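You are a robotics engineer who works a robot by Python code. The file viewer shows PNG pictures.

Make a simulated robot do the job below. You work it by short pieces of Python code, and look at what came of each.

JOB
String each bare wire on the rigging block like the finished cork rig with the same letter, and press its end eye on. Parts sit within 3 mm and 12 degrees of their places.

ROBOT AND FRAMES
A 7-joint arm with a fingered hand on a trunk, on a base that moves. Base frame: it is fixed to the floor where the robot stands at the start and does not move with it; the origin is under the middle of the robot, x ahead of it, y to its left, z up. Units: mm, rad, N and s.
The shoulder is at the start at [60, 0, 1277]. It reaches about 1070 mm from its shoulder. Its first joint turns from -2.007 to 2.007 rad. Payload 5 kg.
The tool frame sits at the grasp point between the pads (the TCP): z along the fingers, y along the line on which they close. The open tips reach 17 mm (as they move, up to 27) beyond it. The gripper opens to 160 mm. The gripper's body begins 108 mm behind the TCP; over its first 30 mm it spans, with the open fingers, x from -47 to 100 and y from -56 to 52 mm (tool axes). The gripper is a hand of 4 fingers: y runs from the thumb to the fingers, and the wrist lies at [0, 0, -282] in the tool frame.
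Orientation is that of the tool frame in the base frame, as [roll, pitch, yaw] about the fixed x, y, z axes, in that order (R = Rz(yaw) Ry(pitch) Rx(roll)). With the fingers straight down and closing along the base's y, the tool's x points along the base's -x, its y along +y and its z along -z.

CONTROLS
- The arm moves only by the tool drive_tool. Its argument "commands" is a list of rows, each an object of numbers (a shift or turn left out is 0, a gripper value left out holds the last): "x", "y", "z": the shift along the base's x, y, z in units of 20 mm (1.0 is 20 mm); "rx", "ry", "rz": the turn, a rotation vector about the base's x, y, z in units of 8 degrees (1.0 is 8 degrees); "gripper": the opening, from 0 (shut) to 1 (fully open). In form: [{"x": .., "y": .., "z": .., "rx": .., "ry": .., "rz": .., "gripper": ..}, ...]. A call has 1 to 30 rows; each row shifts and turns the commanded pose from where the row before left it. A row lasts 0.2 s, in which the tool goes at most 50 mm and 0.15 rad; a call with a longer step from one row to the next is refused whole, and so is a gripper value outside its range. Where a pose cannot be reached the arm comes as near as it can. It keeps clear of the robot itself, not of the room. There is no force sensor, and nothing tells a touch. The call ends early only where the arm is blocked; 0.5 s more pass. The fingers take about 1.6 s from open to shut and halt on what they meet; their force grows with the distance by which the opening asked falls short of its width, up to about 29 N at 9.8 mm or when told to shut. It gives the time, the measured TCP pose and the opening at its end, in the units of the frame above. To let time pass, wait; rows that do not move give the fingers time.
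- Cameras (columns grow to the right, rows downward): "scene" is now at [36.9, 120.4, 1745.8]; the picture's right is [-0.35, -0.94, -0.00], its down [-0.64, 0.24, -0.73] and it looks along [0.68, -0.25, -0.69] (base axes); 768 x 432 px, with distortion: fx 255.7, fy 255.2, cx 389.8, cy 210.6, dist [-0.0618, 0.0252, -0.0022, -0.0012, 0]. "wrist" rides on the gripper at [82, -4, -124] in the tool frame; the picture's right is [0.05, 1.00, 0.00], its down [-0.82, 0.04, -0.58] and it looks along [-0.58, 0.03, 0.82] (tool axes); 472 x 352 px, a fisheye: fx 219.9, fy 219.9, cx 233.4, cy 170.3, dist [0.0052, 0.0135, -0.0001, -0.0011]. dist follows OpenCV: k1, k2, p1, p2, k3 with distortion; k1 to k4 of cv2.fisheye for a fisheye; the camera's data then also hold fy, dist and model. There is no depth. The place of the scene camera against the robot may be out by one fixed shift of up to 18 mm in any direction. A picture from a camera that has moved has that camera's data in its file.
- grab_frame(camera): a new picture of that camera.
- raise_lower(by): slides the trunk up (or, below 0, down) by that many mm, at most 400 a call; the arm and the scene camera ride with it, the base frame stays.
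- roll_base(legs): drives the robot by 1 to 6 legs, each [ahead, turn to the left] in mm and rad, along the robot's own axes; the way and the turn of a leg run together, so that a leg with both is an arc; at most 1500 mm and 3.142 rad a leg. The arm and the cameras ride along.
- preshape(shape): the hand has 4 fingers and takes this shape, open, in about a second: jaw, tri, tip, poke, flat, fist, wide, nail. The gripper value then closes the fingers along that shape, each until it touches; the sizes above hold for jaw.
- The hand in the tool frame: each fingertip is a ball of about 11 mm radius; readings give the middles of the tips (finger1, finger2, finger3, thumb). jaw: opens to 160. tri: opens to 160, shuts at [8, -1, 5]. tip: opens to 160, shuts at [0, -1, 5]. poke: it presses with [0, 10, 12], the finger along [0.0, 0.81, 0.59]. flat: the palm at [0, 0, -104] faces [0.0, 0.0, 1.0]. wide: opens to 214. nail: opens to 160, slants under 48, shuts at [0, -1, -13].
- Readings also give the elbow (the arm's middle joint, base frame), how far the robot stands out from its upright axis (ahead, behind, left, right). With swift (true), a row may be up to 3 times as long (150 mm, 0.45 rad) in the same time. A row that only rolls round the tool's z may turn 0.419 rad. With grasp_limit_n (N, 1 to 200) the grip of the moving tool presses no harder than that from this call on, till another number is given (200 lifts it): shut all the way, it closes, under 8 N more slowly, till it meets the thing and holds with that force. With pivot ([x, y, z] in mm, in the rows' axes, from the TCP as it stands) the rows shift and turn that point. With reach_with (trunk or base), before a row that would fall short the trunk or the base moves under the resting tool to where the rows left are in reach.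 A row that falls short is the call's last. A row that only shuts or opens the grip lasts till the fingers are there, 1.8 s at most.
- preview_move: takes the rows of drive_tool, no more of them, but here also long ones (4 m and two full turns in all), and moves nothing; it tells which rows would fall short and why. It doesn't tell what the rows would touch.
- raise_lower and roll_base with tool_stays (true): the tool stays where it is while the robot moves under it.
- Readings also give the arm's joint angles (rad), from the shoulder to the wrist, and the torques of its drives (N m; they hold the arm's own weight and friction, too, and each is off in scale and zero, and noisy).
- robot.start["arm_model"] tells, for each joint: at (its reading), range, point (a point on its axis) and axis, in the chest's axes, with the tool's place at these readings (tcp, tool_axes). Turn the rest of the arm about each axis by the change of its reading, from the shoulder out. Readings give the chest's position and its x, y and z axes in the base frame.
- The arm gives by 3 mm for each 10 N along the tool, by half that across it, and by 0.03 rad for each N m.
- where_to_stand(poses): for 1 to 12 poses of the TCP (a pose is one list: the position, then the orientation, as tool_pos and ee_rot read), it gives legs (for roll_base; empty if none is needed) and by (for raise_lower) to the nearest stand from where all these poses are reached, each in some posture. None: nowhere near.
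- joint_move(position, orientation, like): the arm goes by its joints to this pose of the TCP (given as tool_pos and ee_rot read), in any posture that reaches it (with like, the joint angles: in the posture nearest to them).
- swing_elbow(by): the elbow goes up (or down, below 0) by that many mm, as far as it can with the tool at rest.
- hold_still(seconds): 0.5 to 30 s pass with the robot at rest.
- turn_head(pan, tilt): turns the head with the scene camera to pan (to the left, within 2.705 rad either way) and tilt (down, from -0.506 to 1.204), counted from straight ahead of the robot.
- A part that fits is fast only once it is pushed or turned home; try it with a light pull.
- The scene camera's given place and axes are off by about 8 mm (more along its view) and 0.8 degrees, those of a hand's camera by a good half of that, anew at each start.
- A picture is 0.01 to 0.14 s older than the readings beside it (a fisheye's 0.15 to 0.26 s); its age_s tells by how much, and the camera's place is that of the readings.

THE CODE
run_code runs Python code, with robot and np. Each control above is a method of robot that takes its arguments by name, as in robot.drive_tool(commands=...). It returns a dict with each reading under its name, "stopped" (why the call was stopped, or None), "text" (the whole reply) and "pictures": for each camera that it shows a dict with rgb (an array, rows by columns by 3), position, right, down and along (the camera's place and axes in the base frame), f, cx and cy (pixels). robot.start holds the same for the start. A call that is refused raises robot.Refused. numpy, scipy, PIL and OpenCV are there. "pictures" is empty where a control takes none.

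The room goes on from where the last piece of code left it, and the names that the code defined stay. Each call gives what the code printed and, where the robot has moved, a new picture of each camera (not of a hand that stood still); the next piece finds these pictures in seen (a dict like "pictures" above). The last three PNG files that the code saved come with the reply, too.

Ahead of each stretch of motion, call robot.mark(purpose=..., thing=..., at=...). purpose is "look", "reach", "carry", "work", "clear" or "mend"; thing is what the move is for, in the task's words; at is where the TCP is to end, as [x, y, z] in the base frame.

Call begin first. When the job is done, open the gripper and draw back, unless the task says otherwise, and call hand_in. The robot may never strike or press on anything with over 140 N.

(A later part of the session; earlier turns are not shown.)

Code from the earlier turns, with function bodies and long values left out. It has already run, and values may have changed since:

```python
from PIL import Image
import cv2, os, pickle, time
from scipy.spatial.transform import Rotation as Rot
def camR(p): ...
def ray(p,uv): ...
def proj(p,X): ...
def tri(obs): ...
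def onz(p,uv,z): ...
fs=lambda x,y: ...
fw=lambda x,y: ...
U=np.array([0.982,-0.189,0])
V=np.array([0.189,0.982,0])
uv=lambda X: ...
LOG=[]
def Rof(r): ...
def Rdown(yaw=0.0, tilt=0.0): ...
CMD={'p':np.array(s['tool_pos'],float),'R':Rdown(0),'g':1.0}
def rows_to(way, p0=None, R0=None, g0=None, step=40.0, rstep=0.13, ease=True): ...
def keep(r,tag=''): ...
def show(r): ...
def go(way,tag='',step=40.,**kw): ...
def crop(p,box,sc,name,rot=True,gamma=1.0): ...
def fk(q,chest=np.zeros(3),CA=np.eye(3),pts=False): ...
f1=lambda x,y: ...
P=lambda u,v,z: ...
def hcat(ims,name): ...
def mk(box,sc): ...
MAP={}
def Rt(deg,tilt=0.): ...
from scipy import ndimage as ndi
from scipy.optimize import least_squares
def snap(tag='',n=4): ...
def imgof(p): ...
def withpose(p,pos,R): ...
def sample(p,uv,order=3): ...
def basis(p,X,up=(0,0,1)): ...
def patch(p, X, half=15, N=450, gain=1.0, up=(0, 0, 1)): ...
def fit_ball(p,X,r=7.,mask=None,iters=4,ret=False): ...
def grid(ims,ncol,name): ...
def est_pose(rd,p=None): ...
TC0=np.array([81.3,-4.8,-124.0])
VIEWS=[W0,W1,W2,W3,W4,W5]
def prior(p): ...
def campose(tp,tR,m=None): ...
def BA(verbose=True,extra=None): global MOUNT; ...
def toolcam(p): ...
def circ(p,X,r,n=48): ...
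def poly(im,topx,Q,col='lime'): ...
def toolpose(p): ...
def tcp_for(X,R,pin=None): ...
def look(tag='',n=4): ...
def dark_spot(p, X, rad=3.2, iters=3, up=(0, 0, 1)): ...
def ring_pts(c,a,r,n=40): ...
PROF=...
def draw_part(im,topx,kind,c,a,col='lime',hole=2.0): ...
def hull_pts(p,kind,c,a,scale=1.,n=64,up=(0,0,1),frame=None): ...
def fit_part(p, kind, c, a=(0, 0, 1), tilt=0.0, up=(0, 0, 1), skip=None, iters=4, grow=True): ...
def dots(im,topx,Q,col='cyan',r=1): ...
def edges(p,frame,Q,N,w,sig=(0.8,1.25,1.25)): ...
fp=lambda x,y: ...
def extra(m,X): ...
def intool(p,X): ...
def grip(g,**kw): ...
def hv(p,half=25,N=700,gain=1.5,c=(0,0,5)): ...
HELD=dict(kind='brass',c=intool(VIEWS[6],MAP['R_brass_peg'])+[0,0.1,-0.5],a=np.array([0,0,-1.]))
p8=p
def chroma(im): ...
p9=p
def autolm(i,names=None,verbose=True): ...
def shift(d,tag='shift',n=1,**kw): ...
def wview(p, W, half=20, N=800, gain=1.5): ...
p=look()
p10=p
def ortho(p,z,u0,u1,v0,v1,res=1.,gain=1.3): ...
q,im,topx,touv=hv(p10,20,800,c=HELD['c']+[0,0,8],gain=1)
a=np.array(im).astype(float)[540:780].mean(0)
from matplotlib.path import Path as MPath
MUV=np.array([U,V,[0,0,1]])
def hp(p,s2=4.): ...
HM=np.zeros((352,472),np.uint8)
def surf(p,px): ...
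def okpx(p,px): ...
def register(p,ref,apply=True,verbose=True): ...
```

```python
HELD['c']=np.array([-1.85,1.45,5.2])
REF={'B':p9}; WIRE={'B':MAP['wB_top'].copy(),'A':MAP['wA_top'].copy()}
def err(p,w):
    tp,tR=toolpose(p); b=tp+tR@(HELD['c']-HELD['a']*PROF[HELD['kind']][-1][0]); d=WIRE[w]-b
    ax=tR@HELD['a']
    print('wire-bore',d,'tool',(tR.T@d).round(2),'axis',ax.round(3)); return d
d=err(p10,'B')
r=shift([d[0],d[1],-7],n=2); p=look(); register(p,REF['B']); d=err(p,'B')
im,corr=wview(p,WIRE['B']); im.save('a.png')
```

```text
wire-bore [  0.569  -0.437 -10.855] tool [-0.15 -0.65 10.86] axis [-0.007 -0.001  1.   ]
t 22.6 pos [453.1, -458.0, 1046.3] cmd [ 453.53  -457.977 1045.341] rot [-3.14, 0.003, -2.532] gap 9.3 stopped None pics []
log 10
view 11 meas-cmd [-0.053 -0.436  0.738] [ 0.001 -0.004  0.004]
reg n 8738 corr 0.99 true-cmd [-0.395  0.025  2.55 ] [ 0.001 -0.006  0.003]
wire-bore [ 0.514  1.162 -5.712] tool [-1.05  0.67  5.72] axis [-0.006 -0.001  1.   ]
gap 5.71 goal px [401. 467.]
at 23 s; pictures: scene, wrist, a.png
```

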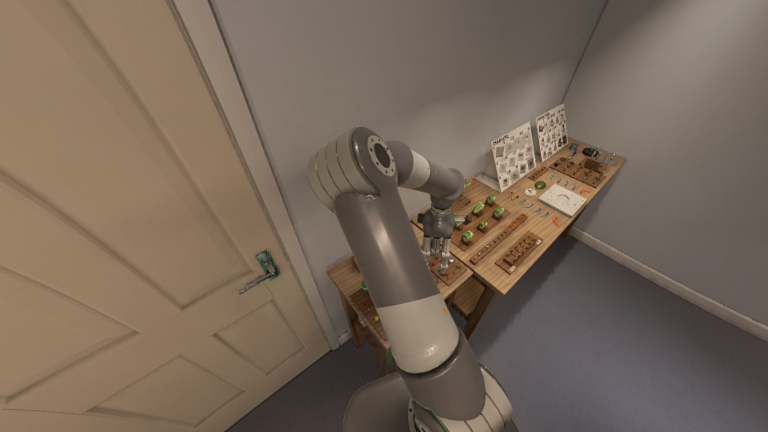

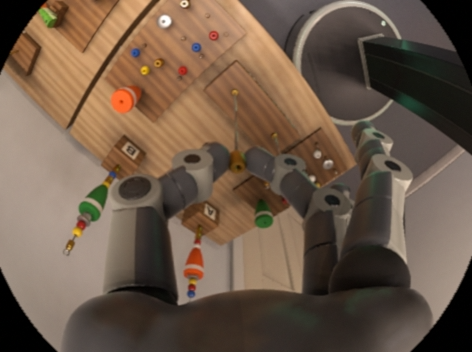

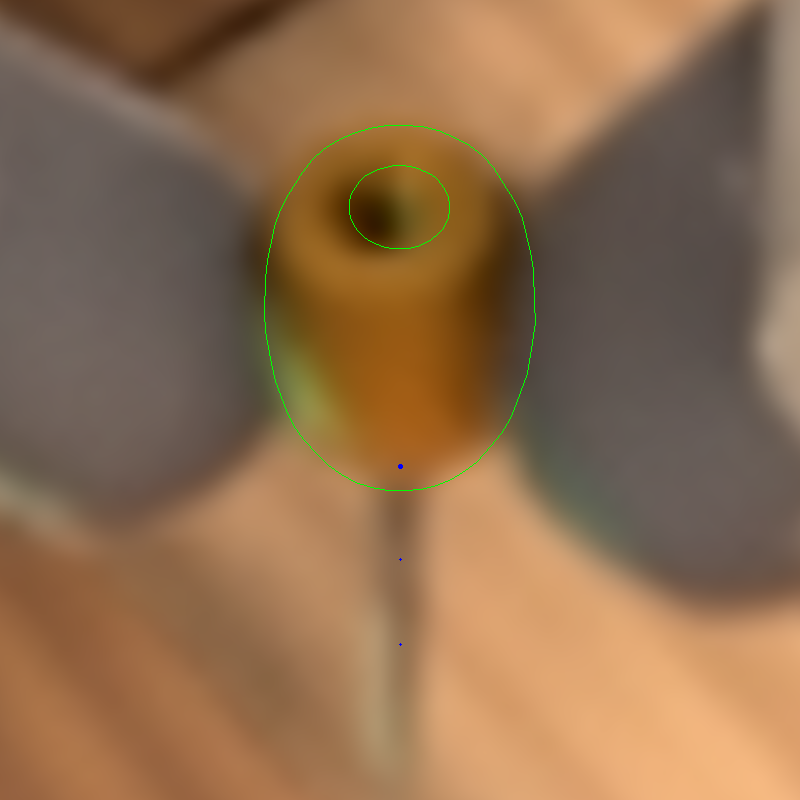

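```python
r=shift([d[0],d[1],-3],n=1); p=look(); register(p,REF['B']); d=err(p,'B')
for v in VIEWS[9:]: print(v['read']['joint angles'],v['read']['joint torques'])
```

```text
t 23.1 pos [454.1, -457.2, 1042.4] cmd [ 454.045 -456.815 1042.341] rot [-3.141, 0.002, -2.531] gap 9.3 stopped None pics []
log 11
view 12 meas-cmd [ 0.418 -1.237  0.535] [ 0.    -0.004  0.005]
reg n 8731 corr 0.99 true-cmd [ 0.194 -1.366  2.475] [ 0.    -0.006  0.003]
wire-bore [-0.589  1.408 -2.635] tool [-0.31  1.5   2.63] axis [-0.006 -0.     1.   ]
[-0.372, 0.735, -1.04, 1.979, 0.529, 1.079, 2.213] [0.32, -25.36, -7.6, -5.63, 0.36, -0.13, 0.02]
[-0.365, 0.737, -1.038, 1.976, 0.529, 1.079, 2.208] [-0.04, -25.84, -7.0, -6.33, 0.33, -0.06, 0.08]
[-0.354, 0.749, -1.026, 1.974, 0.545, 1.07, 2.201] [-0.12, -26.87, -7.64, -6.33, 0.35, -0.16, 0.11]
[-0.353, 0.754, -1.021, 1.974, 0.553, 1.063, 2.201] [-0.06, -26.25, -7.91, -5.88, 0.31, -0.26, 0.03]
at 23 s; pictures: scene, wrist
```

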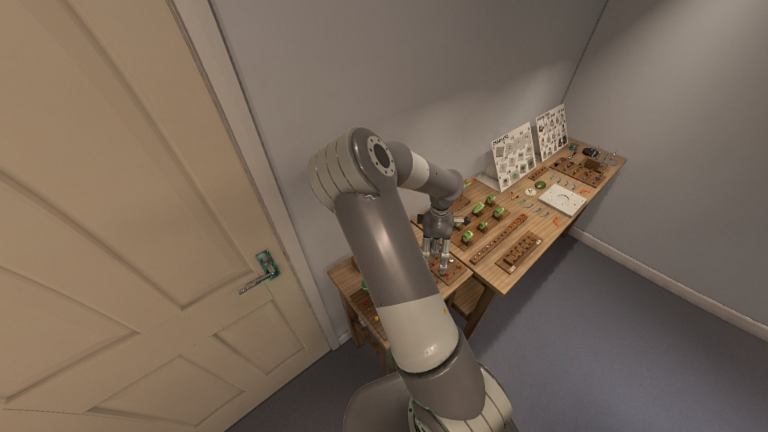

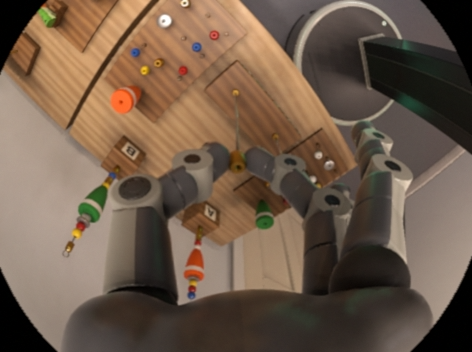

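```python
CH=np.mean([e['chest position'] for e in LOG[3:]],0); CA=np.mean([np.array(e['chest axes']).T for e in LOG[3:]],0); print(CH,np.std([e['chest position'] for e in LOG[3:]],0))
def jac(q):
    p0,R0=fk(q,CH,CA); J=np.zeros((6,7))
    for j in range(7):
        dq=np.array(q,float); dq[j]+=1e-5; p1,R1=fk(dq,CH,CA); J[:3,j]=(p1-p0)/1e-5; J[3:,j]=Rot.from_matrix(R1@R0.T).as_rotvec()/1e-5
    return J
for i in range(4,len(VIEWS)):
    v=VIEWS[i]; pf,Rf=fk(v['read']['joint angles'],CH,CA); tp,tR=toolpose(v)
    camp=v['raw']['position']-v['cmd'][1]@TC0
    print(i,'fk-cmd',(pf-v['cmd'][0]).round(1),'read-cmd',(v['read']['tool_pos']-v['cmd'][0]).round(1),'cam-cmd',(camp-v['cmd'][0]).round(1),'true-cmd',(tp-v['cmd'][0]).round(1),(Rot.from_matrix(Rf@v['cmd'][1].T).as_rotvec()*1e3).round(1),(Rot.from_matrix(tR@v['cmd'][1].T).as_rotvec()*1e3).round(1))
J=jac(VIEWS[-1]['read']['joint angles']); print(J.round(2))
print(np.linalg.svd(J/np.r_[[300]*3,[1]*3][:,None])[2][-1])
print((np.linalg.pinv(J)[:,:3]*1e3).round(2))
```

```text
[ 113.067  -30.056 1278.211] [0.156 0.134 0.031]
4 fk-cmd [ 0.6 -1.4  1. ] read-cmd [-0.3  1.  -0.1] cam-cmd [-0.1  0.7 -0.9] true-cmd [0.6 0.1 0.6] [-0.3  0.5  0.5] [-0.2 -2.9  1.4]
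5 fk-cmd [ 1.6 -1.   1.8] read-cmd [ 0.5 -0.1  1.4] cam-cmd [1.8 1.  1.6] true-cmd [0.3 0.2 1.4] [ 4.2 -0.7  1.6] [4.1 0.4 1.6]
6 fk-cmd [ 1.1 -1.1  0.7] read-cmd [-0.6  0.7  1.5] cam-cmd [-0.1 -1.3 -0.3] true-cmd [ 0.8 -1.   1.9] [ 4.9 -1.9 -1.8] [ 3.6 -1.  -2.7]
7 fk-cmd [ 1.7 -1.9  1.7] read-cmd [-0.6  0.6  1.6] cam-cmd [-0.2 -1.3 -0.2] true-cmd [ 0.7 -0.7  2.3] [ 2.7 -3.  -1.3] [ 1.5 -2.2 -2.3]
8 fk-cmd [0.1 1.1 0.5] read-cmd [-2.2  1.9  0.5] cam-cmd [-1.1  3.5  0.6] true-cmd [0.1 1.2 1.4] [ 1.2 -0.9 -1.5] [ 0.1 -2.3 -1.8]
9 fk-cmd [ 0.8 -0.6  1.1] read-cmd [ 0.2 -0.4  0.6] cam-cmd [0.4 1.5 0.1] true-cmd [0.5 0.4 1. ] [ 2.2 -4.7  1.4] [ 1.2 -6.3  4.4]
10 fk-cmd [ 0.4 -0.8  0.7] read-cmd [-0.7 -0.2  0.7] cam-cmd [-0.  -0.1 -0.6] true-cmd [0.1 1.2 0.7] [ 1.7 -4.2  2.6] [ 1.1 -6.6  2.3]
11 fk-cmd [ 0.2 -1.6  1.2] read-cmd [-0.4 -0.   1. ] cam-cmd [-0.3  0.1 -0.1] true-cmd [-0.4  0.   2.5] [ 2.1 -4.4  3.4] [ 1.3 -6.1  3.3]
12 fk-cmd [ 0.9 -2.8  1.2] read-cmd [ 0.1 -0.4  0.1] cam-cmd [-0.  -0.9  0.2] true-cmd [ 0.2 -1.4  2.5] [ 0.2 -4.3  4.6] [ 0.1 -6.1  3. ]
[[-400.95 -232.26  315.5  -405.67  222.02   79.17    0.02]
 [-289.14   33.92  369.75  337.04   -9.86  230.73    0.01]
 [   0.05 -344.01 -243.06 -233.09    0.91    0.41    0.  ]
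 [  -0.      0.14    0.68    0.69   -0.03    0.82    0.  ]
 [  -0.      0.99   -0.1     0.43   -0.79   -0.28    0.  ]
 [  -1.     -0.      0.73   -0.58   -0.62   -0.5    -1.  ]]
[ 0.323 -0.361  0.509  0.    -0.384 -0.374  0.469]
[[-0.75 -2.59 -1.14]
 [ 1.04 -1.27 -1.53]
 [ 0.36 -0.76 -1.66]
 [-1.91  2.66 -0.31]
 [-0.17  0.44 -2.52]
 [ 1.11 -1.38  1.8 ]
 [ 1.68  0.89  0.78]]
at 23 s; pictures: none, as the robot has not moved
```

```python
r=shift([d[0],d[1],-1.0],n=1); p=look(); register(p,REF['B']); d=err(p,'B'); print(r['joint angles'])
```

```text
t 23.6 pos [454.1, -455.5, 1042.2] cmd [ 453.456 -455.407 1041.341] rot [-3.139, 0.005, -2.531] gap 9.3 stopped None pics []
log 12
view 13 meas-cmd [ 0.293 -0.318  0.638] [ 0.001 -0.006  0.004]
reg n 8753 corr 0.99 true-cmd [ 0.875 -1.642  1.188] [ 0.001 -0.006  0.003]
wire-bore [-0.682  0.264 -0.35 ] tool [0.41 0.61 0.35] axis [-0.006 -0.001  1.   ]
[-0.356, 0.752, -1.021, 1.983, 0.559, 1.058, 2.201]
at 24 s; pictures: scene, wrist
```

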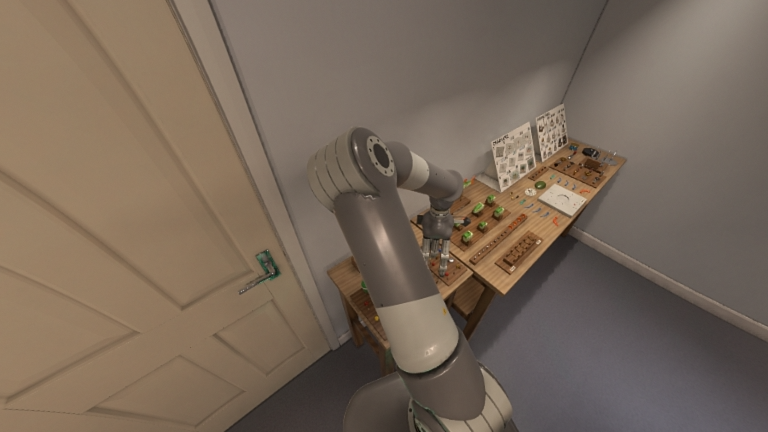

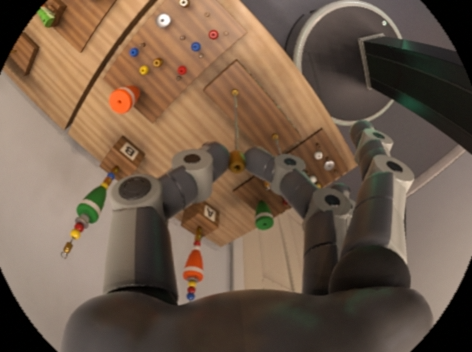

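```python
p13=p
r=shift([d[0],d[1],-7.0],n=3); p=look(); register(p,REF['B']); d=err(p,'B'); print(r['joint angles'])
grid([wview(pp,WIRE['B'],20,600)[0] for pp in (p13,p)],2,'a.png')
```

```text
t 24.5 pos [453.2, -454.6, 1034.8] cmd [ 452.774 -455.143 1034.341] rot [-3.137, 0.005, -2.531] gap 9.4 stopped None pics []
log 13
view 14 meas-cmd [ 1.19  -0.528  0.613] [-0.001 -0.006  0.005]
reg n 8646 corr 0.99 true-cmd [ 0.908 -0.719  1.971] [ 0.001 -0.007  0.003]
wire-bore [-0.04  -0.918  5.868] tool [ 0.52 -0.75 -5.87] axis [-0.007 -0.001  1.   ]
[-0.351, 0.761, -1.011, 1.986, 0.576, 1.044, 2.194]
gap 0.35 goal px [300. 310.]
gap -5.87 goal px [301. 260.]
at 25 s; pictures: scene, wrist, a.png
```

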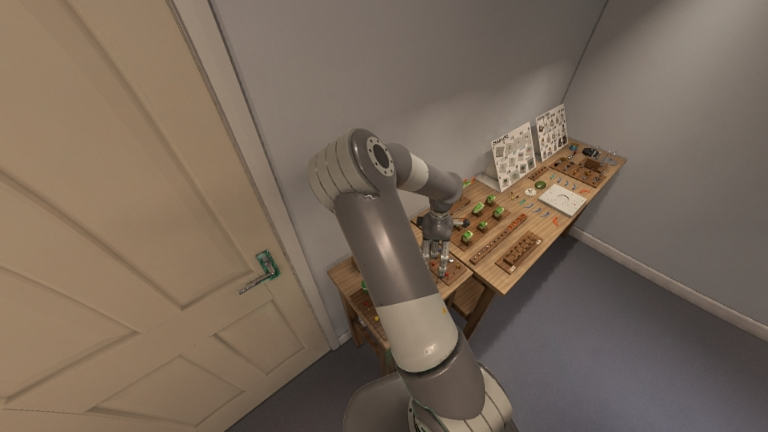

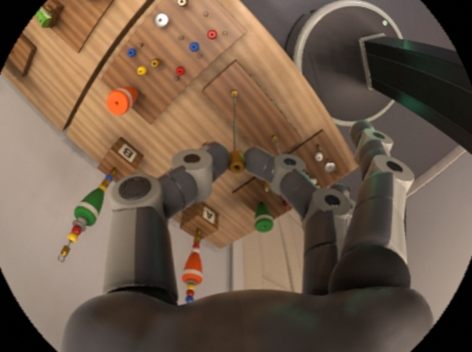

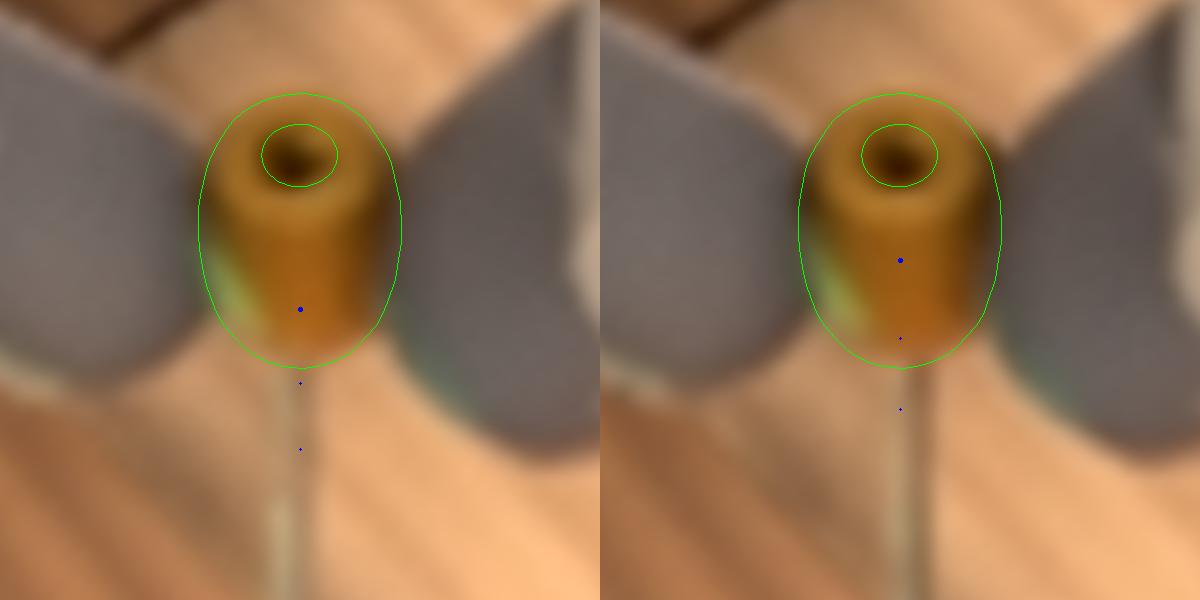

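```python
r=shift([0,-0.3,-21],n=3); pa=look()
robot.mark(purpose='clear',thing='brass weight on wire B',at=list(CMD['p']))
r=grip(0.15); pb=look(); register(pb,REF['B'])
grid([hv(pa,20,600)[1],hv(pb,20,600)[1],patch(pb,MAP['wB_base']+[0,0,10],25,600,1.4)[0]],3,'a.png')
```

```text
t 25.6 pos [452.9, -454.8, 1014.8] cmd [ 452.774 -455.443 1013.341] rot [-3.14, 0.004, -2.539] gap 9.4 stopped None pics []
log 14
view 15 meas-cmd [0.193 0.109 1.364] [ 0.001 -0.004 -0.003]
t 27.1 pos [453.0, -454.8, 1014.8] cmd [ 452.774 -455.443 1013.341] rot [-3.14, 0.004, -2.539] gap 23.4 stopped None pics []
[-0.1, 22.4, 6.7] [-0.1, -25.2, 5.2]
view 16 meas-cmd [0.101 0.149 1.113] [ 0.001 -0.003 -0.004]
reg n 8268 corr 0.99 true-cmd [ 0.647 -0.21   1.01 ] [-0.    -0.004 -0.006]
at 27 s; pictures: scene, wrist, a.png
```

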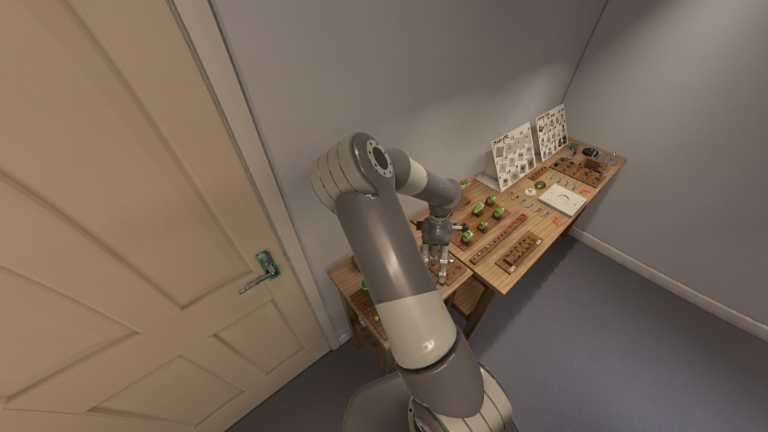

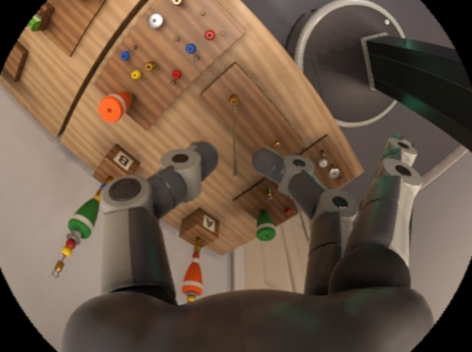

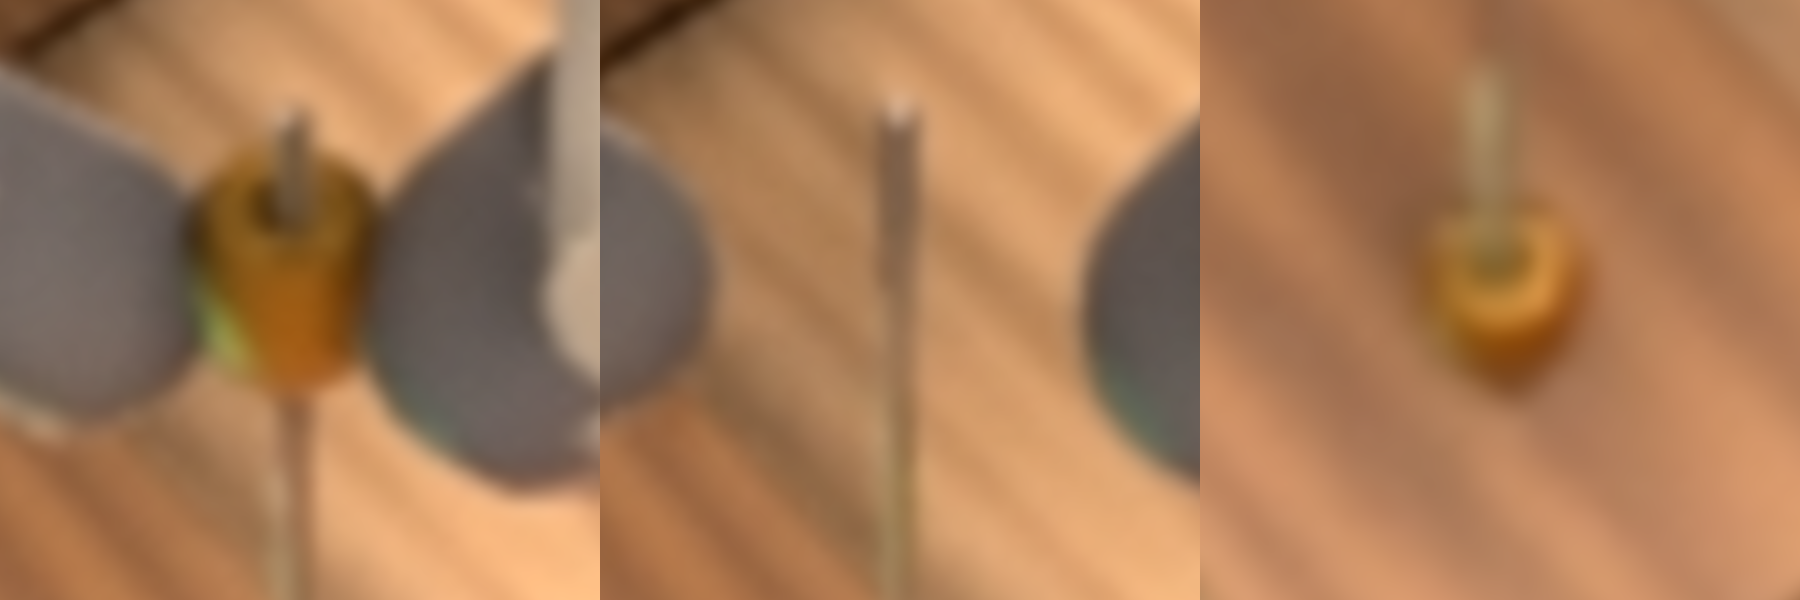

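```python
def onx(q,uvp,x):
    d=ray(q,uvp); return q['position']+d*(x-q['position'][0])/d[0]
q=toolcam(VIEWS[7])
for n,u,x in [('thumb DIP',(191.5,159),15),('thumb PIP',(132,187.5),17),('f2 DIP',(289,162),12),('f2 PIP',(331,200),13),('f1 PIP',(411,177),43),('f1 DIP',(400,145),42)]: print(n,onx(q,u,x).round(1))
q=toolcam(VIEWS[16])
for n,u,x in [('thumb DIP',(180,158),15),('thumb PIP',(124,190),17),('f2 DIP',(299,165),12),('f2 PIP',(340,202),13),('f1 PIP',(403,170),43),('f1 DIP',(400,145),42)]: print(n,onx(q,u,x).round(1))
print(Rot.from_matrix(camR(q)).as_rotvec(),q['position'])
crop(VIEWS[16],(70,110,440,310),4,'a.png',gamma=.8)
p=seen['scene']; X=toolpose(VIEWS[16])[0]; print(proj(p,X))
crop(p,(400,190,490,300),8,'b.png',rot=False,gamma=.8)
ortho(VIEWS[3],835,380,760,-760,-400,0.5).save('c.png')
```

```text
thumb DIP [ 15.  -26.4 -21.6]
thumb PIP [ 17.  -51.9 -52.8]
f2 DIP [ 12.   34.1 -14.9]
f2 PIP [ 13.   49.7 -51.5]
f1 PIP [ 43.   74.9 -70.1]
f1 DIP [ 42.   96.2 -35.5]
thumb DIP [ 15.  -33.5 -21. ]
thumb PIP [ 17.  -55.4 -55.1]
f2 DIP [ 12.   40.1 -17.8]
f2 PIP [ 13.   54.7 -53. ]
f1 PIP [ 43.   73.7 -64.8]
f1 DIP [ 42.   96.2 -35.5]
[-0.493 -0.457  1.462] [  84.276   -6.378 -130.197]
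[431.904 253.419]
at 27 s; pictures: a.png, b.png, c.png
```

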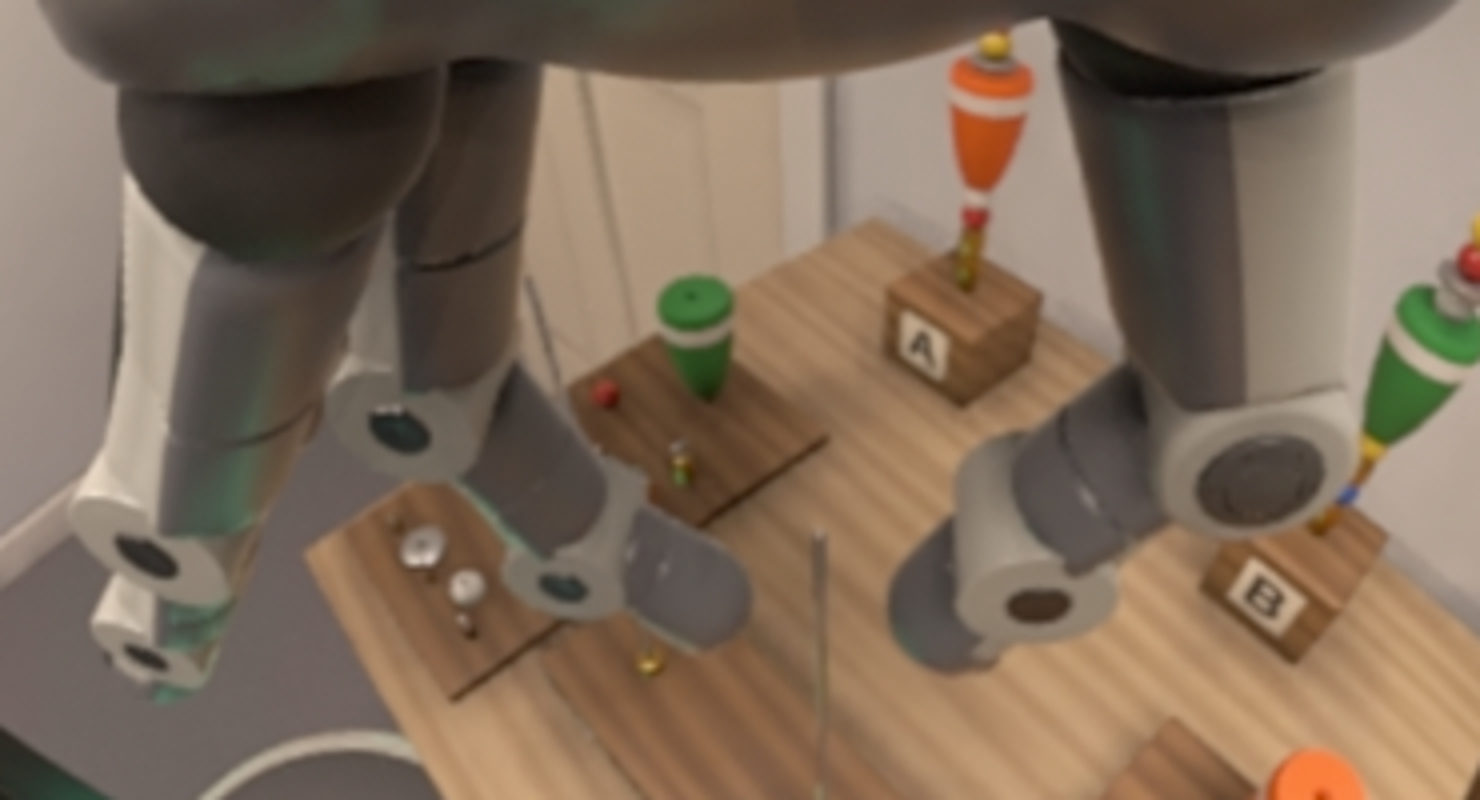

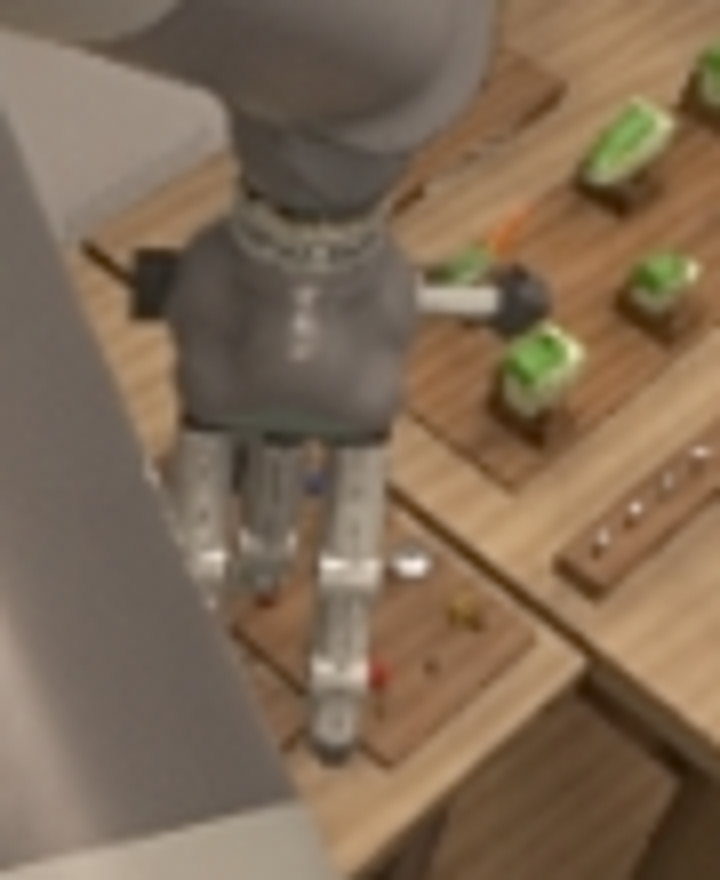

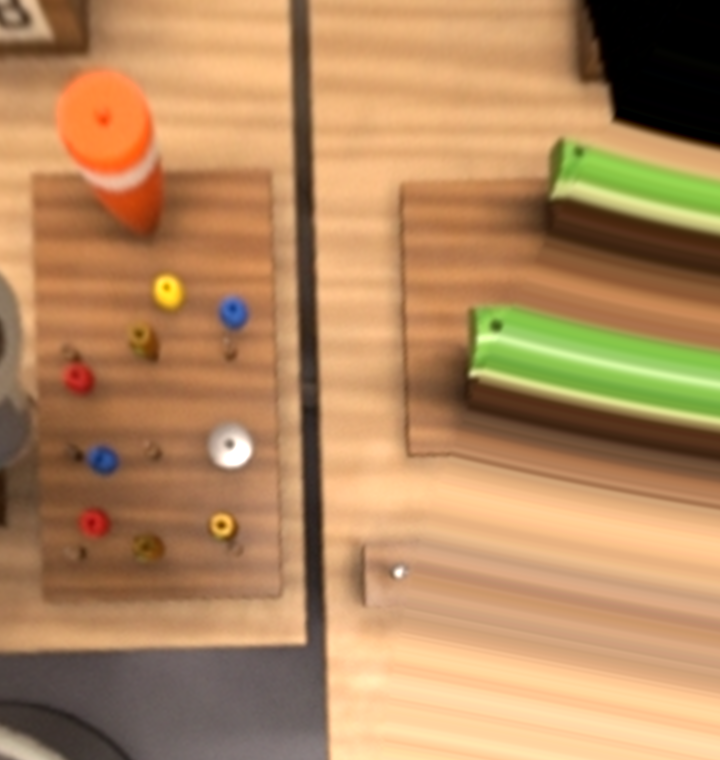

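```python
ZB=827.0
def hand_spheres(gap):
    h=gap/2; S=[]
    def chain(pts,tag):
        for (a,ra),(b,rb) in zip(pts[:-1],pts[1:]):
            a=np.array(a,float); b=np.array(b,float); n=int(np.linalg.norm(b-a)/5)+1
            for k in range(n+1): S.append((*(a+(b-a)*k/n),ra+(rb-ra)*k/n,tag))
    chain([((0,11+h,6),11),((0,28+h,-16),12),((0,44+.9*h,-52),13.5),((0,42,-104),14)],0)
    chain([((0,-13-h,4),13),((0,-21-h,-21),15),((0,-47-.7*h,-54),18),((0,-38,-104),18)],1)
    for x in (-30,30): chain([((x,124,-13),11.5),((x,98,-35),12.5),((x,74,-67),13.5),((x,42,-104),15)],2)
    for x in (-25,0,25):
        for y in (-32,0,30): chain([((x,y,-128),25),((x,y,-160),25)],3)
    chain([((0,0,-170),52),((0,0,-330),55)],3); chain([((-55,0,-165),22),((-50,0,-190),22)],3)
    chain([((40,-5,-135),18),((84,-6,-132),22)],4)
    return np.array(S)
TAGS=['finger','thumb','spare','palm','cam']
PEGS={f'L{a}{b}':P(u,v,0) for a,u in enumerate((479,528.5,578)) for b,v in enumerate((-105.5,-145,-185))}
for k,n in {'Lp1':'L20','Lp2':'L21','Lp3':'L11','Lp4':'L12','Lp5':'L00','Lp6':'L01','Lp7':'L02','L_yel_peg':'L10','L_eye1':'L22'}.items(): PEGS[n]=MAP[k]*[1,1,0]
for k,n in {'Rp1':'R20','Rp2':'R22','Rp3':'R10','Rp4':'R11','Rp5':'R00','Rp6':'R02','R_brass_peg':'R01','R_brass_b':'R21','R_disc':'R12'}.items(): PEGS[n]=MAP[k]*[1,1,0]
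PARTS={k:True for k in MAP if k[1]=='_' and k[-2:]!='_h'}; PARTS['R_brass_peg']=False
STACK={'A':850.,'B':868.}; CORKON={'A':None,'B':None}
def obstacles(skip=()):
    O=[]  # vertical capsules: x,y,z0,z1,r,name
    for n,X in PEGS.items(): O+=[(X[0],X[1],ZB,ZB+7,3.0,n),(X[0],X[1],ZB,ZB+16,1.4,n)]
    for k,on in PARTS.items():
        if not on or k in skip: continue
        X=MAP[k]
        if 'cork' in k: O+=[(X[0],X[1],X[2]-30,X[2]-10,20,k),(X[0],X[1],X[2]-55,X[2]-10,11,k)]
        elif 'brass' in k: O.append((X[0],X[1],X[2]-4,X[2]+4,6.7,k))
        elif 'eye' in k: O.append((X[0],X[1],X[2]-3,X[2]+13,5.5,k))
        elif 'disc' in k: O.append((X[0],X[1],X[2]-5,X[2]-5,11,k))
        else: O.append((X[0],X[1],X[2],X[2],7,k))
    for w in 'AB':
        X=WIRE[w]; O.append((X[0],X[1],845,STACK[w]-7,7.5,'stack'+w))
        if 'wire'+w not in skip: O.append((X[0],X[1],845,X[2]+(22 if STACK[w]>1025 else 0),5.5 if STACK[w]>1025 else 1.5,'wire'+w))
        if CORKON[w]: O.append((X[0],X[1],CORKON[w]-45,CORKON[w]-10,20,'cork'+w))
    for k in ('eyeA','eyeB'):
        X=MAP[k]; O+=[(X[0],X[1],850,1065,9,k),(X[0],X[1],940,985,21,k),(X[0],X[1],820,850,45,k)]
    return O
BOXES={'table':(438,860,-552,-78,700,820.6),'table2':(290,860,-1500,-562,700,821),'Lboard':(452,680,-209,-84,800,ZB),'Rboard':(460,682,-540,-414,800,ZB),'block':(495,566,-396,-227,800,845),'strip':(452,492,-1000,-578,800,852),'fish':(525,690,-1000,-628,800,890),'wall':(862,900,-2000,2000,0,3000)}
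def clearance(tp,tR,gap,skip=(),top=1,floor=False):
    S=hand_spheres(gap); X=tp+S[:,:3]@tR.T; res=[]
    for x,y,z0,z1,rr,n in obstacles(skip):
        if n in skip: continue
        d=np.sqrt((X[:,0]-x)**2+(X[:,1]-y)**2+(X[:,2]-np.clip(X[:,2],z0,z1))**2)-rr-S[:,3]; j=d.argmin(); res.append((round(float(d[j]),1),n,TAGS[int(S[j,4])]))
    w=X@MUV.T
    for n,b in BOXES.items():
        if n in skip: continue
        lo=np.array(b[0::2]); hi=np.array(b[1::2]); d=np.linalg.norm(w-np.clip(w,lo,hi),axis=1)-S[:,3]
        if not floor and n[1:]=='board' or (n=='table' and not floor): d=np.where(S[:,4]<2,99,d)
        j=d.argmin(); res.append((round(float(d[j]),1),n,TAGS[int(S[j,4])]))
    res.sort(); return res[0] if top==1 else res[:top]
def sweep(k,gap,zt=None,yaws=range(0,360,15),tilt=0):
    out=[]
    for y in yaws:
        R=Rt(y,tilt); tp=MAP[k]-R@[0,0,5.]
        tp[2]=max(tp[2],ZB+17.5) if zt is None else zt
        own=[n for n,X in PEGS.items() if np.linalg.norm(X[:2]-MAP[k][:2])<3]
        c=min(clearance(tp+[0,0,dz],R,gap,skip=[k]+own) for dz in (0,15,40)); out.append((y,c))
    return out
for k in PARTS:
    if PARTS[k] and 'cork' not in k:
        o=sweep(k,30 if 'disc' in k else 20); print(k,uv(MAP[k]).round(0),' '.join(f'{y}:{c[0]:.0f}' for y,c in o if c[0]>=1))
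```

```text
L_red [ 602. -111.  835.] 0:6 120:2 135:2 150:1 165:2 180:3 300:4 315:3 330:2 345:5
L_yel_side [ 561. -137.  837.] 0:4
L_yel_peg [ 529. -104.  842.] 45:1 60:6 75:10 90:9 105:6 120:2 285:5
L_white_side [ 526. -126.  837.] 105:2 300:1
L_white [ 490. -168.  835.] 75:5 90:8 285:2
L_disc [ 482. -130.  832.] 45:1 60:6 120:2 315:1
L_brass [ 547. -191.  837.] 
L_eye1 [ 578. -185.  844.] 0:2 15:6 30:10 150:3 180:2 195:5 210:10 225:7 240:1 345:4
L_eye2 [ 606. -178.  835.] 0:7 15:8 30:3 45:2 60:3 180:3 195:8 210:4 225:4
R_yel [ 613. -485.  837.] 195:2
R_blue_b [ 604. -517.  835.] 
R_brass_b [ 585. -474.  845.] 0:3 135:8 150:5 165:4 180:2 315:10 330:9 345:5
R_red_b [ 570. -440.  834.] 165:4 345:2
R_blue_f [ 530. -451.  835.] 120:1
R_disc [ 536. -515.  839.] 30:1 45:8 330:2
R_red_f [ 499. -447.  834.] 
R_brass_loose [ 496. -512.  836.] 45:4 330:1 345:1
at 27 s; pictures: none, as the robot has not moved
```

```python
def detail(k,gap,yaws,roll=0,zt=None,gone=()):
    for y in yaws:
        R=Rt(y)@Rot.from_euler('x',-np.radians(roll)).as_matrix(); tp=MAP[k]-R@[0,0,5.]
        tp[2]=max(tp[2],ZB+17.5+roll*.4) if zt is None else zt
        own=[n for n,X in PEGS.items() if np.linalg.norm(X[:2]-MAP[k][:2])<3]
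        c=sorted(sum([clearance(tp+[0,0,dz],R,gap,skip=[k]+own+list(gone),top=8) for dz in (0,15,40,100)],[])); seen_=[];o=[]
        for x in c:
            if x[1] not in seen_ and x[0]<7: seen_.append(x[1]); o.append(f'{x[0]:.0f} {x[1]}/{x[2]}')
        if not c or c[0][0]>-6: print('  ',y,'; '.join(o[:4]))
R=Rt(0)@Rot.from_euler('x',-np.radians(3)).as_matrix(); print(R@[0,124,-13])
for k in ['R_brass_b','R_brass_loose','R_blue_f','R_blue_b','R_yel','R_red_f','R_red_b','L_brass']:
    print(k); detail(k,20,range(0,360,10))
```

```text
[ 22.047 121.16   19.472]
R_brass_b
   0 3 R20/finger; 3 R22/thumb; 4 R_red_b/finger; 4 stackB/spare
   20 1 R_red_b/finger; 1 stackB/spare; 4 R_yel/thumb; 6 R20/finger
   30 -1 stackB/spare; 0 R_yel/thumb; 1 R_red_b/finger; 5 wireB/spare
   120 -4 R_cork/thumb; 5 R_yel/thumb
   130 4 R_cork/thumb
   140 
   150 5 strip/spare
   160 6 R20/thumb
   170 3 R20/thumb; 4 R22/finger; 5 R_red_b/thumb
   180 2 R_red_b/thumb; 2 R20/thumb; 3 R22/finger
   190 -0 R_red_b/thumb; 3 R20/thumb; 4 R22/finger
   200 -2 R_red_b/thumb; 5 R20/thumb; 5 R_yel/finger; 7 R22/finger
   210 -1 R_red_b/thumb; 2 R_yel/finger
   220 -2 R_yel/finger; 0 R_red_b/thumb
   230 -5 R_yel/finger; 3 R_red_b/thumb; 7 R_cork/spare
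   300 -0 R_cork/finger; 6 R_yel/finger
   310 6 R_cork/spare
   320 
   330 
   340 6 R22/thumb; 7 R20/finger
   350 4 R20/finger; 4 R22/thumb; 7 R_red_b/finger
R_brass_loose
   0 0 R01/finger; 1 block/spare
   10 -3 R01/finger; 1 block/spare
   20 -3 R01/finger
   30 -0 R01/finger
   40 4 R01/finger; 5 R_disc/thumb; 6 R02/finger
   50 2 R_disc/thumb; 4 R02/finger
   60 -2 R_disc/thumb; 2 R02/finger; 6 R12/thumb
   70 -4 R_disc/thumb; 1 R02/finger; 2 R12/thumb
   80 -6 R_disc/thumb; -1 R02/finger; 1 R12/thumb
   90 -6 R_disc/thumb; -2 R02/finger; 1 R12/thumb
   100 -4 R_disc/thumb; -3 R02/finger; 3 R12/thumb
   110 -3 R02/finger; -1 R_disc/thumb; 6 R12/thumb
   120 -2 R02/finger; 2 R_disc/thumb
   130 -2 R02/finger; 6 R_disc/thumb
   140 -0 R02/finger; 1 strip/spare
   170 -4 strip/spare; 4 R01/thumb; 5 R02/finger; 5 fish/spare
   200 -3 R01/thumb; -1 fish/spare
   230 3 fish/spare; 4 R_disc/finger; 5 R02/thumb; 6 R01/thumb
   240 0 R_disc/finger; 3 R02/thumb; 6 R12/finger
   250 -3 R_disc/finger; 1 R02/thumb; 2 R12/finger
   260 -4 R_disc/finger; -0 R02/thumb; -0 R12/finger
   270 -4 R_disc/finger; -1 R02/thumb; -1 R_cork/spare; -0 R12/finger
   280 -2 R_disc/finger; -2 R02/thumb; 3 R12/finger
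   290 -2 R02/thumb; 1 R_disc/finger; 4 R_cork/spare; 7 R_yel/spare
   300 -2 R02/thumb; -0 R_cork/spare; 4 R_disc/finger; 5 R_yel/spare
   310 -1 R02/thumb; 7 block/spare
   320 0 R02/thumb; 1 block/spare
   330 1 block/spare; 2 R02/thumb
   340 1 block/spare; 4 R02/thumb
   350 1 block/spare; 5 R01/finger; 5 R02/thumb
R_blue_f
   40 -2 R11/thumb; 3 R10/finger; 4 R_red_f/finger
   50 0 R_red_f/finger; 1 R11/thumb; 6 R10/finger
   60 -3 R_red_f/finger; 5 R11/thumb
   70 -6 R_red_f/finger; 6 R00/finger
   100 -4 R_red_f/finger; 0 R_red_b/thumb
   110 -1 R_red_f/finger; -0 R_red_b/thumb; 5 R10/thumb
   120 1 R_red_b/thumb; 2 R_red_f/finger; 2 R10/thumb
   130 -0 R10/thumb; 4 R_red_b/thumb; 6 R_red_f/finger
   140 -3 R10/thumb; 2 strip/spare; 6 R11/finger; 7 R_red_b/thumb
   150 -5 R10/thumb; -4 strip/spare; 3 R11/finger
   210 -4 R11/finger; 1 R10/thumb; 6 R_red_f/thumb
   220 -1 R11/finger; 2 R_red_f/thumb; 3 R10/thumb
   230 -3 R_cork/spare; -2 R_red_f/thumb; 2 R11/finger; 6 R10/thumb
   290 -3 R_red_f/thumb; -0 R_cork/spare; 1 R_red_b/finger; 5 R10/finger
   300 1 R_red_f/thumb; 2 R_red_b/finger; 2 R10/finger
   310 -0 R10/finger; 5 R_red_f/thumb; 5 R_red_b/finger
   320 -3 R10/finger; 6 R11/thumb
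   330 -5 R10/finger; -2 wireB/spare; 1 block/spare; 2 R11/thumb
R_blue_b
   0 -4 R_yel/finger; 2 block/spare; 3 R_brass_b/finger
   10 -2 R_brass_b/finger; -1 R_yel/finger; 2 block/spare; 6 R21/finger
   20 -4 R_brass_b/finger; 3 R_yel/finger; 4 R21/finger; 7 R22/finger
   30 -4 R_brass_b/finger; 1 block/spare; 4 R22/finger; 5 R21/finger
   40 0 R_brass_b/finger; 1 R22/finger; 3 block/spare; 6 R_red_f/spare
   50 -2 R22/finger; 5 R_brass_b/finger
   60 -5 R22/finger; 3 R01/spare
   100 -6 R22/finger; -2 R_cork/thumb; -1 strip/spare; 5 R02/spare
   230 -2 fish/spare; -2 R22/thumb; 6 R_brass_b/thumb
   240 -5 R22/thumb
R_yel
   0 -6 R_blue_b/thumb; 6 R_cork/finger
   10 -2 R_blue_b/thumb; 1 block/spare
   20 1 block/spare; 1 R_blue_b/thumb; 2 stackB/spare; 5 R_brass_b/finger
   30 1 R_brass_b/finger; 1 block/spare; 5 R21/finger; 5 R_blue_b/thumb
   40 -4 R_brass_b/finger; 1 block/spare; 2 R21/finger; 3 R_cork/thumb
   170 -6 R_blue_b/finger; 1 R_cork/thumb; 5 fish/spare
   180 -3 R_blue_b/finger; 5 R_cork/thumb
   190 -0 R_blue_b/finger; 4 fish/spare; 7 R_brass_b/thumb
   200 3 R_brass_b/thumb; 3 R_blue_b/finger; 5 fish/spare
   210 -2 R_brass_b/thumb; 4 R21/thumb; 7 R_blue_b/finger
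R_red_f
   10 1 block/spare; 2 R00/finger; 4 wireB/spare; 4 R01/thumb
   20 -1 R00/finger; 6 block/spare
   30 -4 R00/finger; 6 R_blue_f/thumb
   110 -3 R_blue_f/thumb; -3 R10/thumb; 5 R00/finger
   120 -2 R10/thumb; 1 R_blue_f/thumb; 6 R01/finger
   130 2 R10/thumb; 2 R01/finger; 4 R_blue_f/thumb
   140 -2 R01/finger; 6 R10/thumb
   150 -6 R01/finger; -2 strip/spare
   160 -6 R01/finger; -5 strip/spare
   170 -3 R01/finger; 3 strip/spare
   180 -3 strip/spare; 2 R01/finger; 4 R00/thumb
   190 -5 strip/spare; 1 R00/thumb; 6 R01/finger
   200 -2 R00/thumb
   210 -4 R00/thumb
   280 -4 R_blue_f/finger; -2 R10/finger; -2 R_cork/spare; 2 R00/thumb
   290 -4 R10/finger; -1 R_blue_f/finger; 5 R00/thumb
   300 -1 R10/finger; 2 R_blue_f/finger; 4 R01/thumb
   310 -0 wireB/spare; 0 R01/thumb; 3 R10/finger; 3 block/spare
   330 -6 R01/thumb; 1 block/spare; 2 wireB/spare; 5 stackB/spare
   340 -6 R01/thumb; 1 block/spare
   350 -4 R01/thumb; -3 wireB/spare; 1 block/spare; 2 stackB/spare
R_red_b
   60 -3 R_cork/thumb; 2 R_brass_b/thumb; 3 R20/thumb; 4 R10/finger
   70 -4 R_cork/thumb; -0 R10/finger; 0 R20/thumb
   80 -3 R10/finger; -2 R20/thumb; -0 R_cork/thumb; 6 R_blue_f/finger
   90 -4 R20/thumb; -2 R10/finger; 3 R_blue_f/finger; 6 R_cork/thumb
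   100 -6 R20/thumb; 1 R_blue_f/finger; 1 R10/finger
   120 -6 R20/thumb; 2 R_blue_f/finger
   130 -4 R20/thumb; 5 R_blue_f/finger
   140 -2 R20/thumb
   150 0 R20/thumb
   160 3 R20/thumb
   170 2 R_brass_b/finger; 5 R20/thumb; 7 block/thumb
   180 -3 R_brass_b/finger; 4 R21/finger; 5 block/thumb
   310 -4 R20/finger; 4 R_blue_f/thumb; 5 wireB/cam
   320 -2 R20/finger; 7 R_blue_f/thumb
   330 0 R20/finger
   340 3 R20/finger; 5 R_brass_b/thumb
   350 1 R_brass_b/thumb; 1 block/spare; 5 R20/finger; 6 wireB/spare
L_brass
   0 -3 block/thumb; 4 wireA/thumb
   10 -2 block/thumb; 7 L12/finger
   20 -1 block/thumb; 4 L12/finger; 5 wireA/palm; 7 L11/finger
   30 0 block/thumb; 1 L12/finger; 5 wireA/palm
   40 -2 L12/finger; 3 block/thumb
   50 -5 L12/finger; 4 wireA/cam; 6 L_eye1/thumb; 6 block/thumb
   130 -4 L_eye1/thumb; -4 wireA/spare; 1 L22/thumb; 5 block/finger
   150 -5 wireA/spare; -0 block/finger; 5 L_eye1/thumb
   160 -2 block/finger; 5 wireA/finger
   170 -4 block/finger; 4 wireA/finger
   180 -4 block/finger; -2 wireA/spare
   200 -6 wireA/spare; -2 block/finger; 4 L12/thumb
   210 -0 block/finger; 1 L12/thumb; 4 wireA/spare
   220 -2 L12/thumb; 2 block/finger
   230 -5 L12/thumb; 6 block/finger
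   330 -2 L_cork/spare; 0 block/thumb; 5 wireA/thumb
   340 -2 block/thumb; -1 wireA/thumb
   350 -3 block/thumb; -1 wireA/thumb
at 27 s; pictures: none, as the robot has not moved
```

```python
ZB=827.4
OFF=np.array([0.4,-0.4,1.9])
def Rr(yaw,roll=0.,tilt=0.): return Rt(yaw,tilt)@Rot.from_euler('x',-np.radians(roll)).as_matrix()
def check(way,skip=(),gap=None,verbose=True):
    p=CMD['p']; R=CMD['R']; g=CMD['g']; out=[]
    for w in way:
        q=np.array(w[0],float); Q=R if w[1] is None else w[1]; h=g if w[2] is None else w[2]
        rv=Rot.from_matrix(Q@R.T).as_rotvec(); n=int(max(np.linalg.norm(q-p)/6,np.linalg.norm(rv)/.05))+1
        out.append(min(clearance(p+(q-p)*k/n+OFF,Rot.from_rotvec(rv*k/n).as_matrix()@R,gap or 160*(g+(h-g)*k/n),skip) for k in range(n+1)))
        p,R,g=q,Q,h
    if verbose: print('clear',out)
    return min(out)[0]
def rows_to(way,p0=None,R0=None,g0=None,step=40.,rstep=0.13,ease=True):
    p=CMD['p'].copy() if p0 is None else p0; R=CMD['R'] if R0 is None else R0; g=CMD['g'] if g0 is None else g0
    rows=[]
    for w in way:
        q,Q,h=w[:3]; st=w[3] if len(w)>3 else step
        q=np.array(q,float); Q=R if Q is None else Q; h=g if h is None else h
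        rv=Rot.from_matrix(Q@R.T).as_rotvec(); d=q-p
        n=int(max(1,np.ceil(np.linalg.norm(d)/st-1e-6),np.ceil(np.linalg.norm(rv)/0.145-1e-6)))
        for i in range(n):
            r=dict(zip('xyz',map(float,d/n/20))); r.update(dict(zip(('rx','ry','rz'),map(float,rv/n/np.radians(8)))))
            r['gripper']=float(np.clip(g+(h-g)*(i+1)/n,0,1)); rows.append(r)
        p,R,g=q,Q,h
    return rows,(p,R,g)
def safe_go(way,tag,skip=(),gap=None,need=1.0,**kw):
    c=check(way,skip,gap); assert c>=need,('too close',c)
    pv=robot.preview_move(commands=rows_to(way)[0])['text']; assert pv.startswith('every row is in reach'),pv
    return go(way,tag,**kw)
def show(r): print('t',r['time'],'pos',r['tool_pos'],'gap',r['finger_gap'],'stopped',r['stopped'],'q',r['joint angles'])
def look(tag='',n=4):
    p=snap(tag,n); p['raw']={k:p[k] for k in ('position','right','down','along')}
    L,Rm=est_pose(p['read'],p); p['meas']=(L.mean(0),Rm)
    tp=0.5*L.mean(0)+0.5*(CMD['p']+OFF); tp[2]=0.3*(L.mean(0)[2]+0.9)+0.7*(CMD['p']+OFF)[2]
    p['prior']=(tp,Rm); pos,R=campose(*p['prior']); p['position']=pos; p['right'],p['down'],p['along']=R.T
    VIEWS.append(p); print('view',len(VIEWS)-1,'meas-cmd',(L.mean(0)-CMD['p']).round(1),(Rot.from_matrix(Rm@CMD['R'].T).as_rotvec()*1e3).round(1))
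    return p
k='R_brass_b'; R=Rr(140); tg=tcp_for(MAP[k],R,[0,0,5.])
robot.mark(purpose='reach',thing='brass weight for wire A',at=list(tg))
c0=CMD['p'].copy()
way=[(c0+CMD['R']@[25,0,-4],None,0.15,25),(P(545,-455,985),Rr(95),0.15),(tg+[0,0,60],R,0.14),(tg+[0,0,22],R,0.14,20)]
r=safe_go(way,'pre '+k,skip=[k,'R21']); p=look(); autolm(len(VIEWS)-1)
def pview(p,k,half=35,N=800,gain=1.5):
    im,topx,touv=patch(p,MAP[k],half,N,gain)
    kind=kindof(k); draw_part(im,topx,kind,MAP[k],[0,0,1],hole=2.4)
    for n,X in PEGS.items():
        if np.linalg.norm(X[:2]-MAP[k][:2])<70: poly(im,topx,ring_pts(X+[0,0,ZB+8],[0,0,1],2.7),'cyan'); poly(im,topx,[X+[0,0,ZB],X+[0,0,ZB+16]],'cyan')
    return im,topx,touv
def kindof(k): return next((x for x in ('brass','cork','disc','eye') if x in k),'bead')
pview(p,k,55,1000)[0].save('a.png')
```

```text
clear [(10.2, 'wireB', 'finger'), (22.4, 'wireB', 'finger'), (22.0, 'R_cork', 'thumb'), (14.7, 'R_cork', 'thumb')]
t 31.0 pos [483.7, -575.1, 868.6] gap 24.7 stopped None q [0.23, 1.066, -0.419, 1.51, 0.379, 0.806, 0.829]
log 16
view 17 meas-cmd [ 0.1 -0.7 -0. ] [ 0.1  0.3 -4.4]
17 [('R_yel', array([ 0.5, -0.8])), ('R_blue_b', array([1.7, 0.5])), ('R_red_f', array([1. , 1.6])), ('L_red', array([-0.4,  0.1])), ('L_yel_side', array([-0.4, -0.2])), ('L_yel_peg', array([0.3, 0.9]))]
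at 31 s; pictures: scene, wrist, a.png
```

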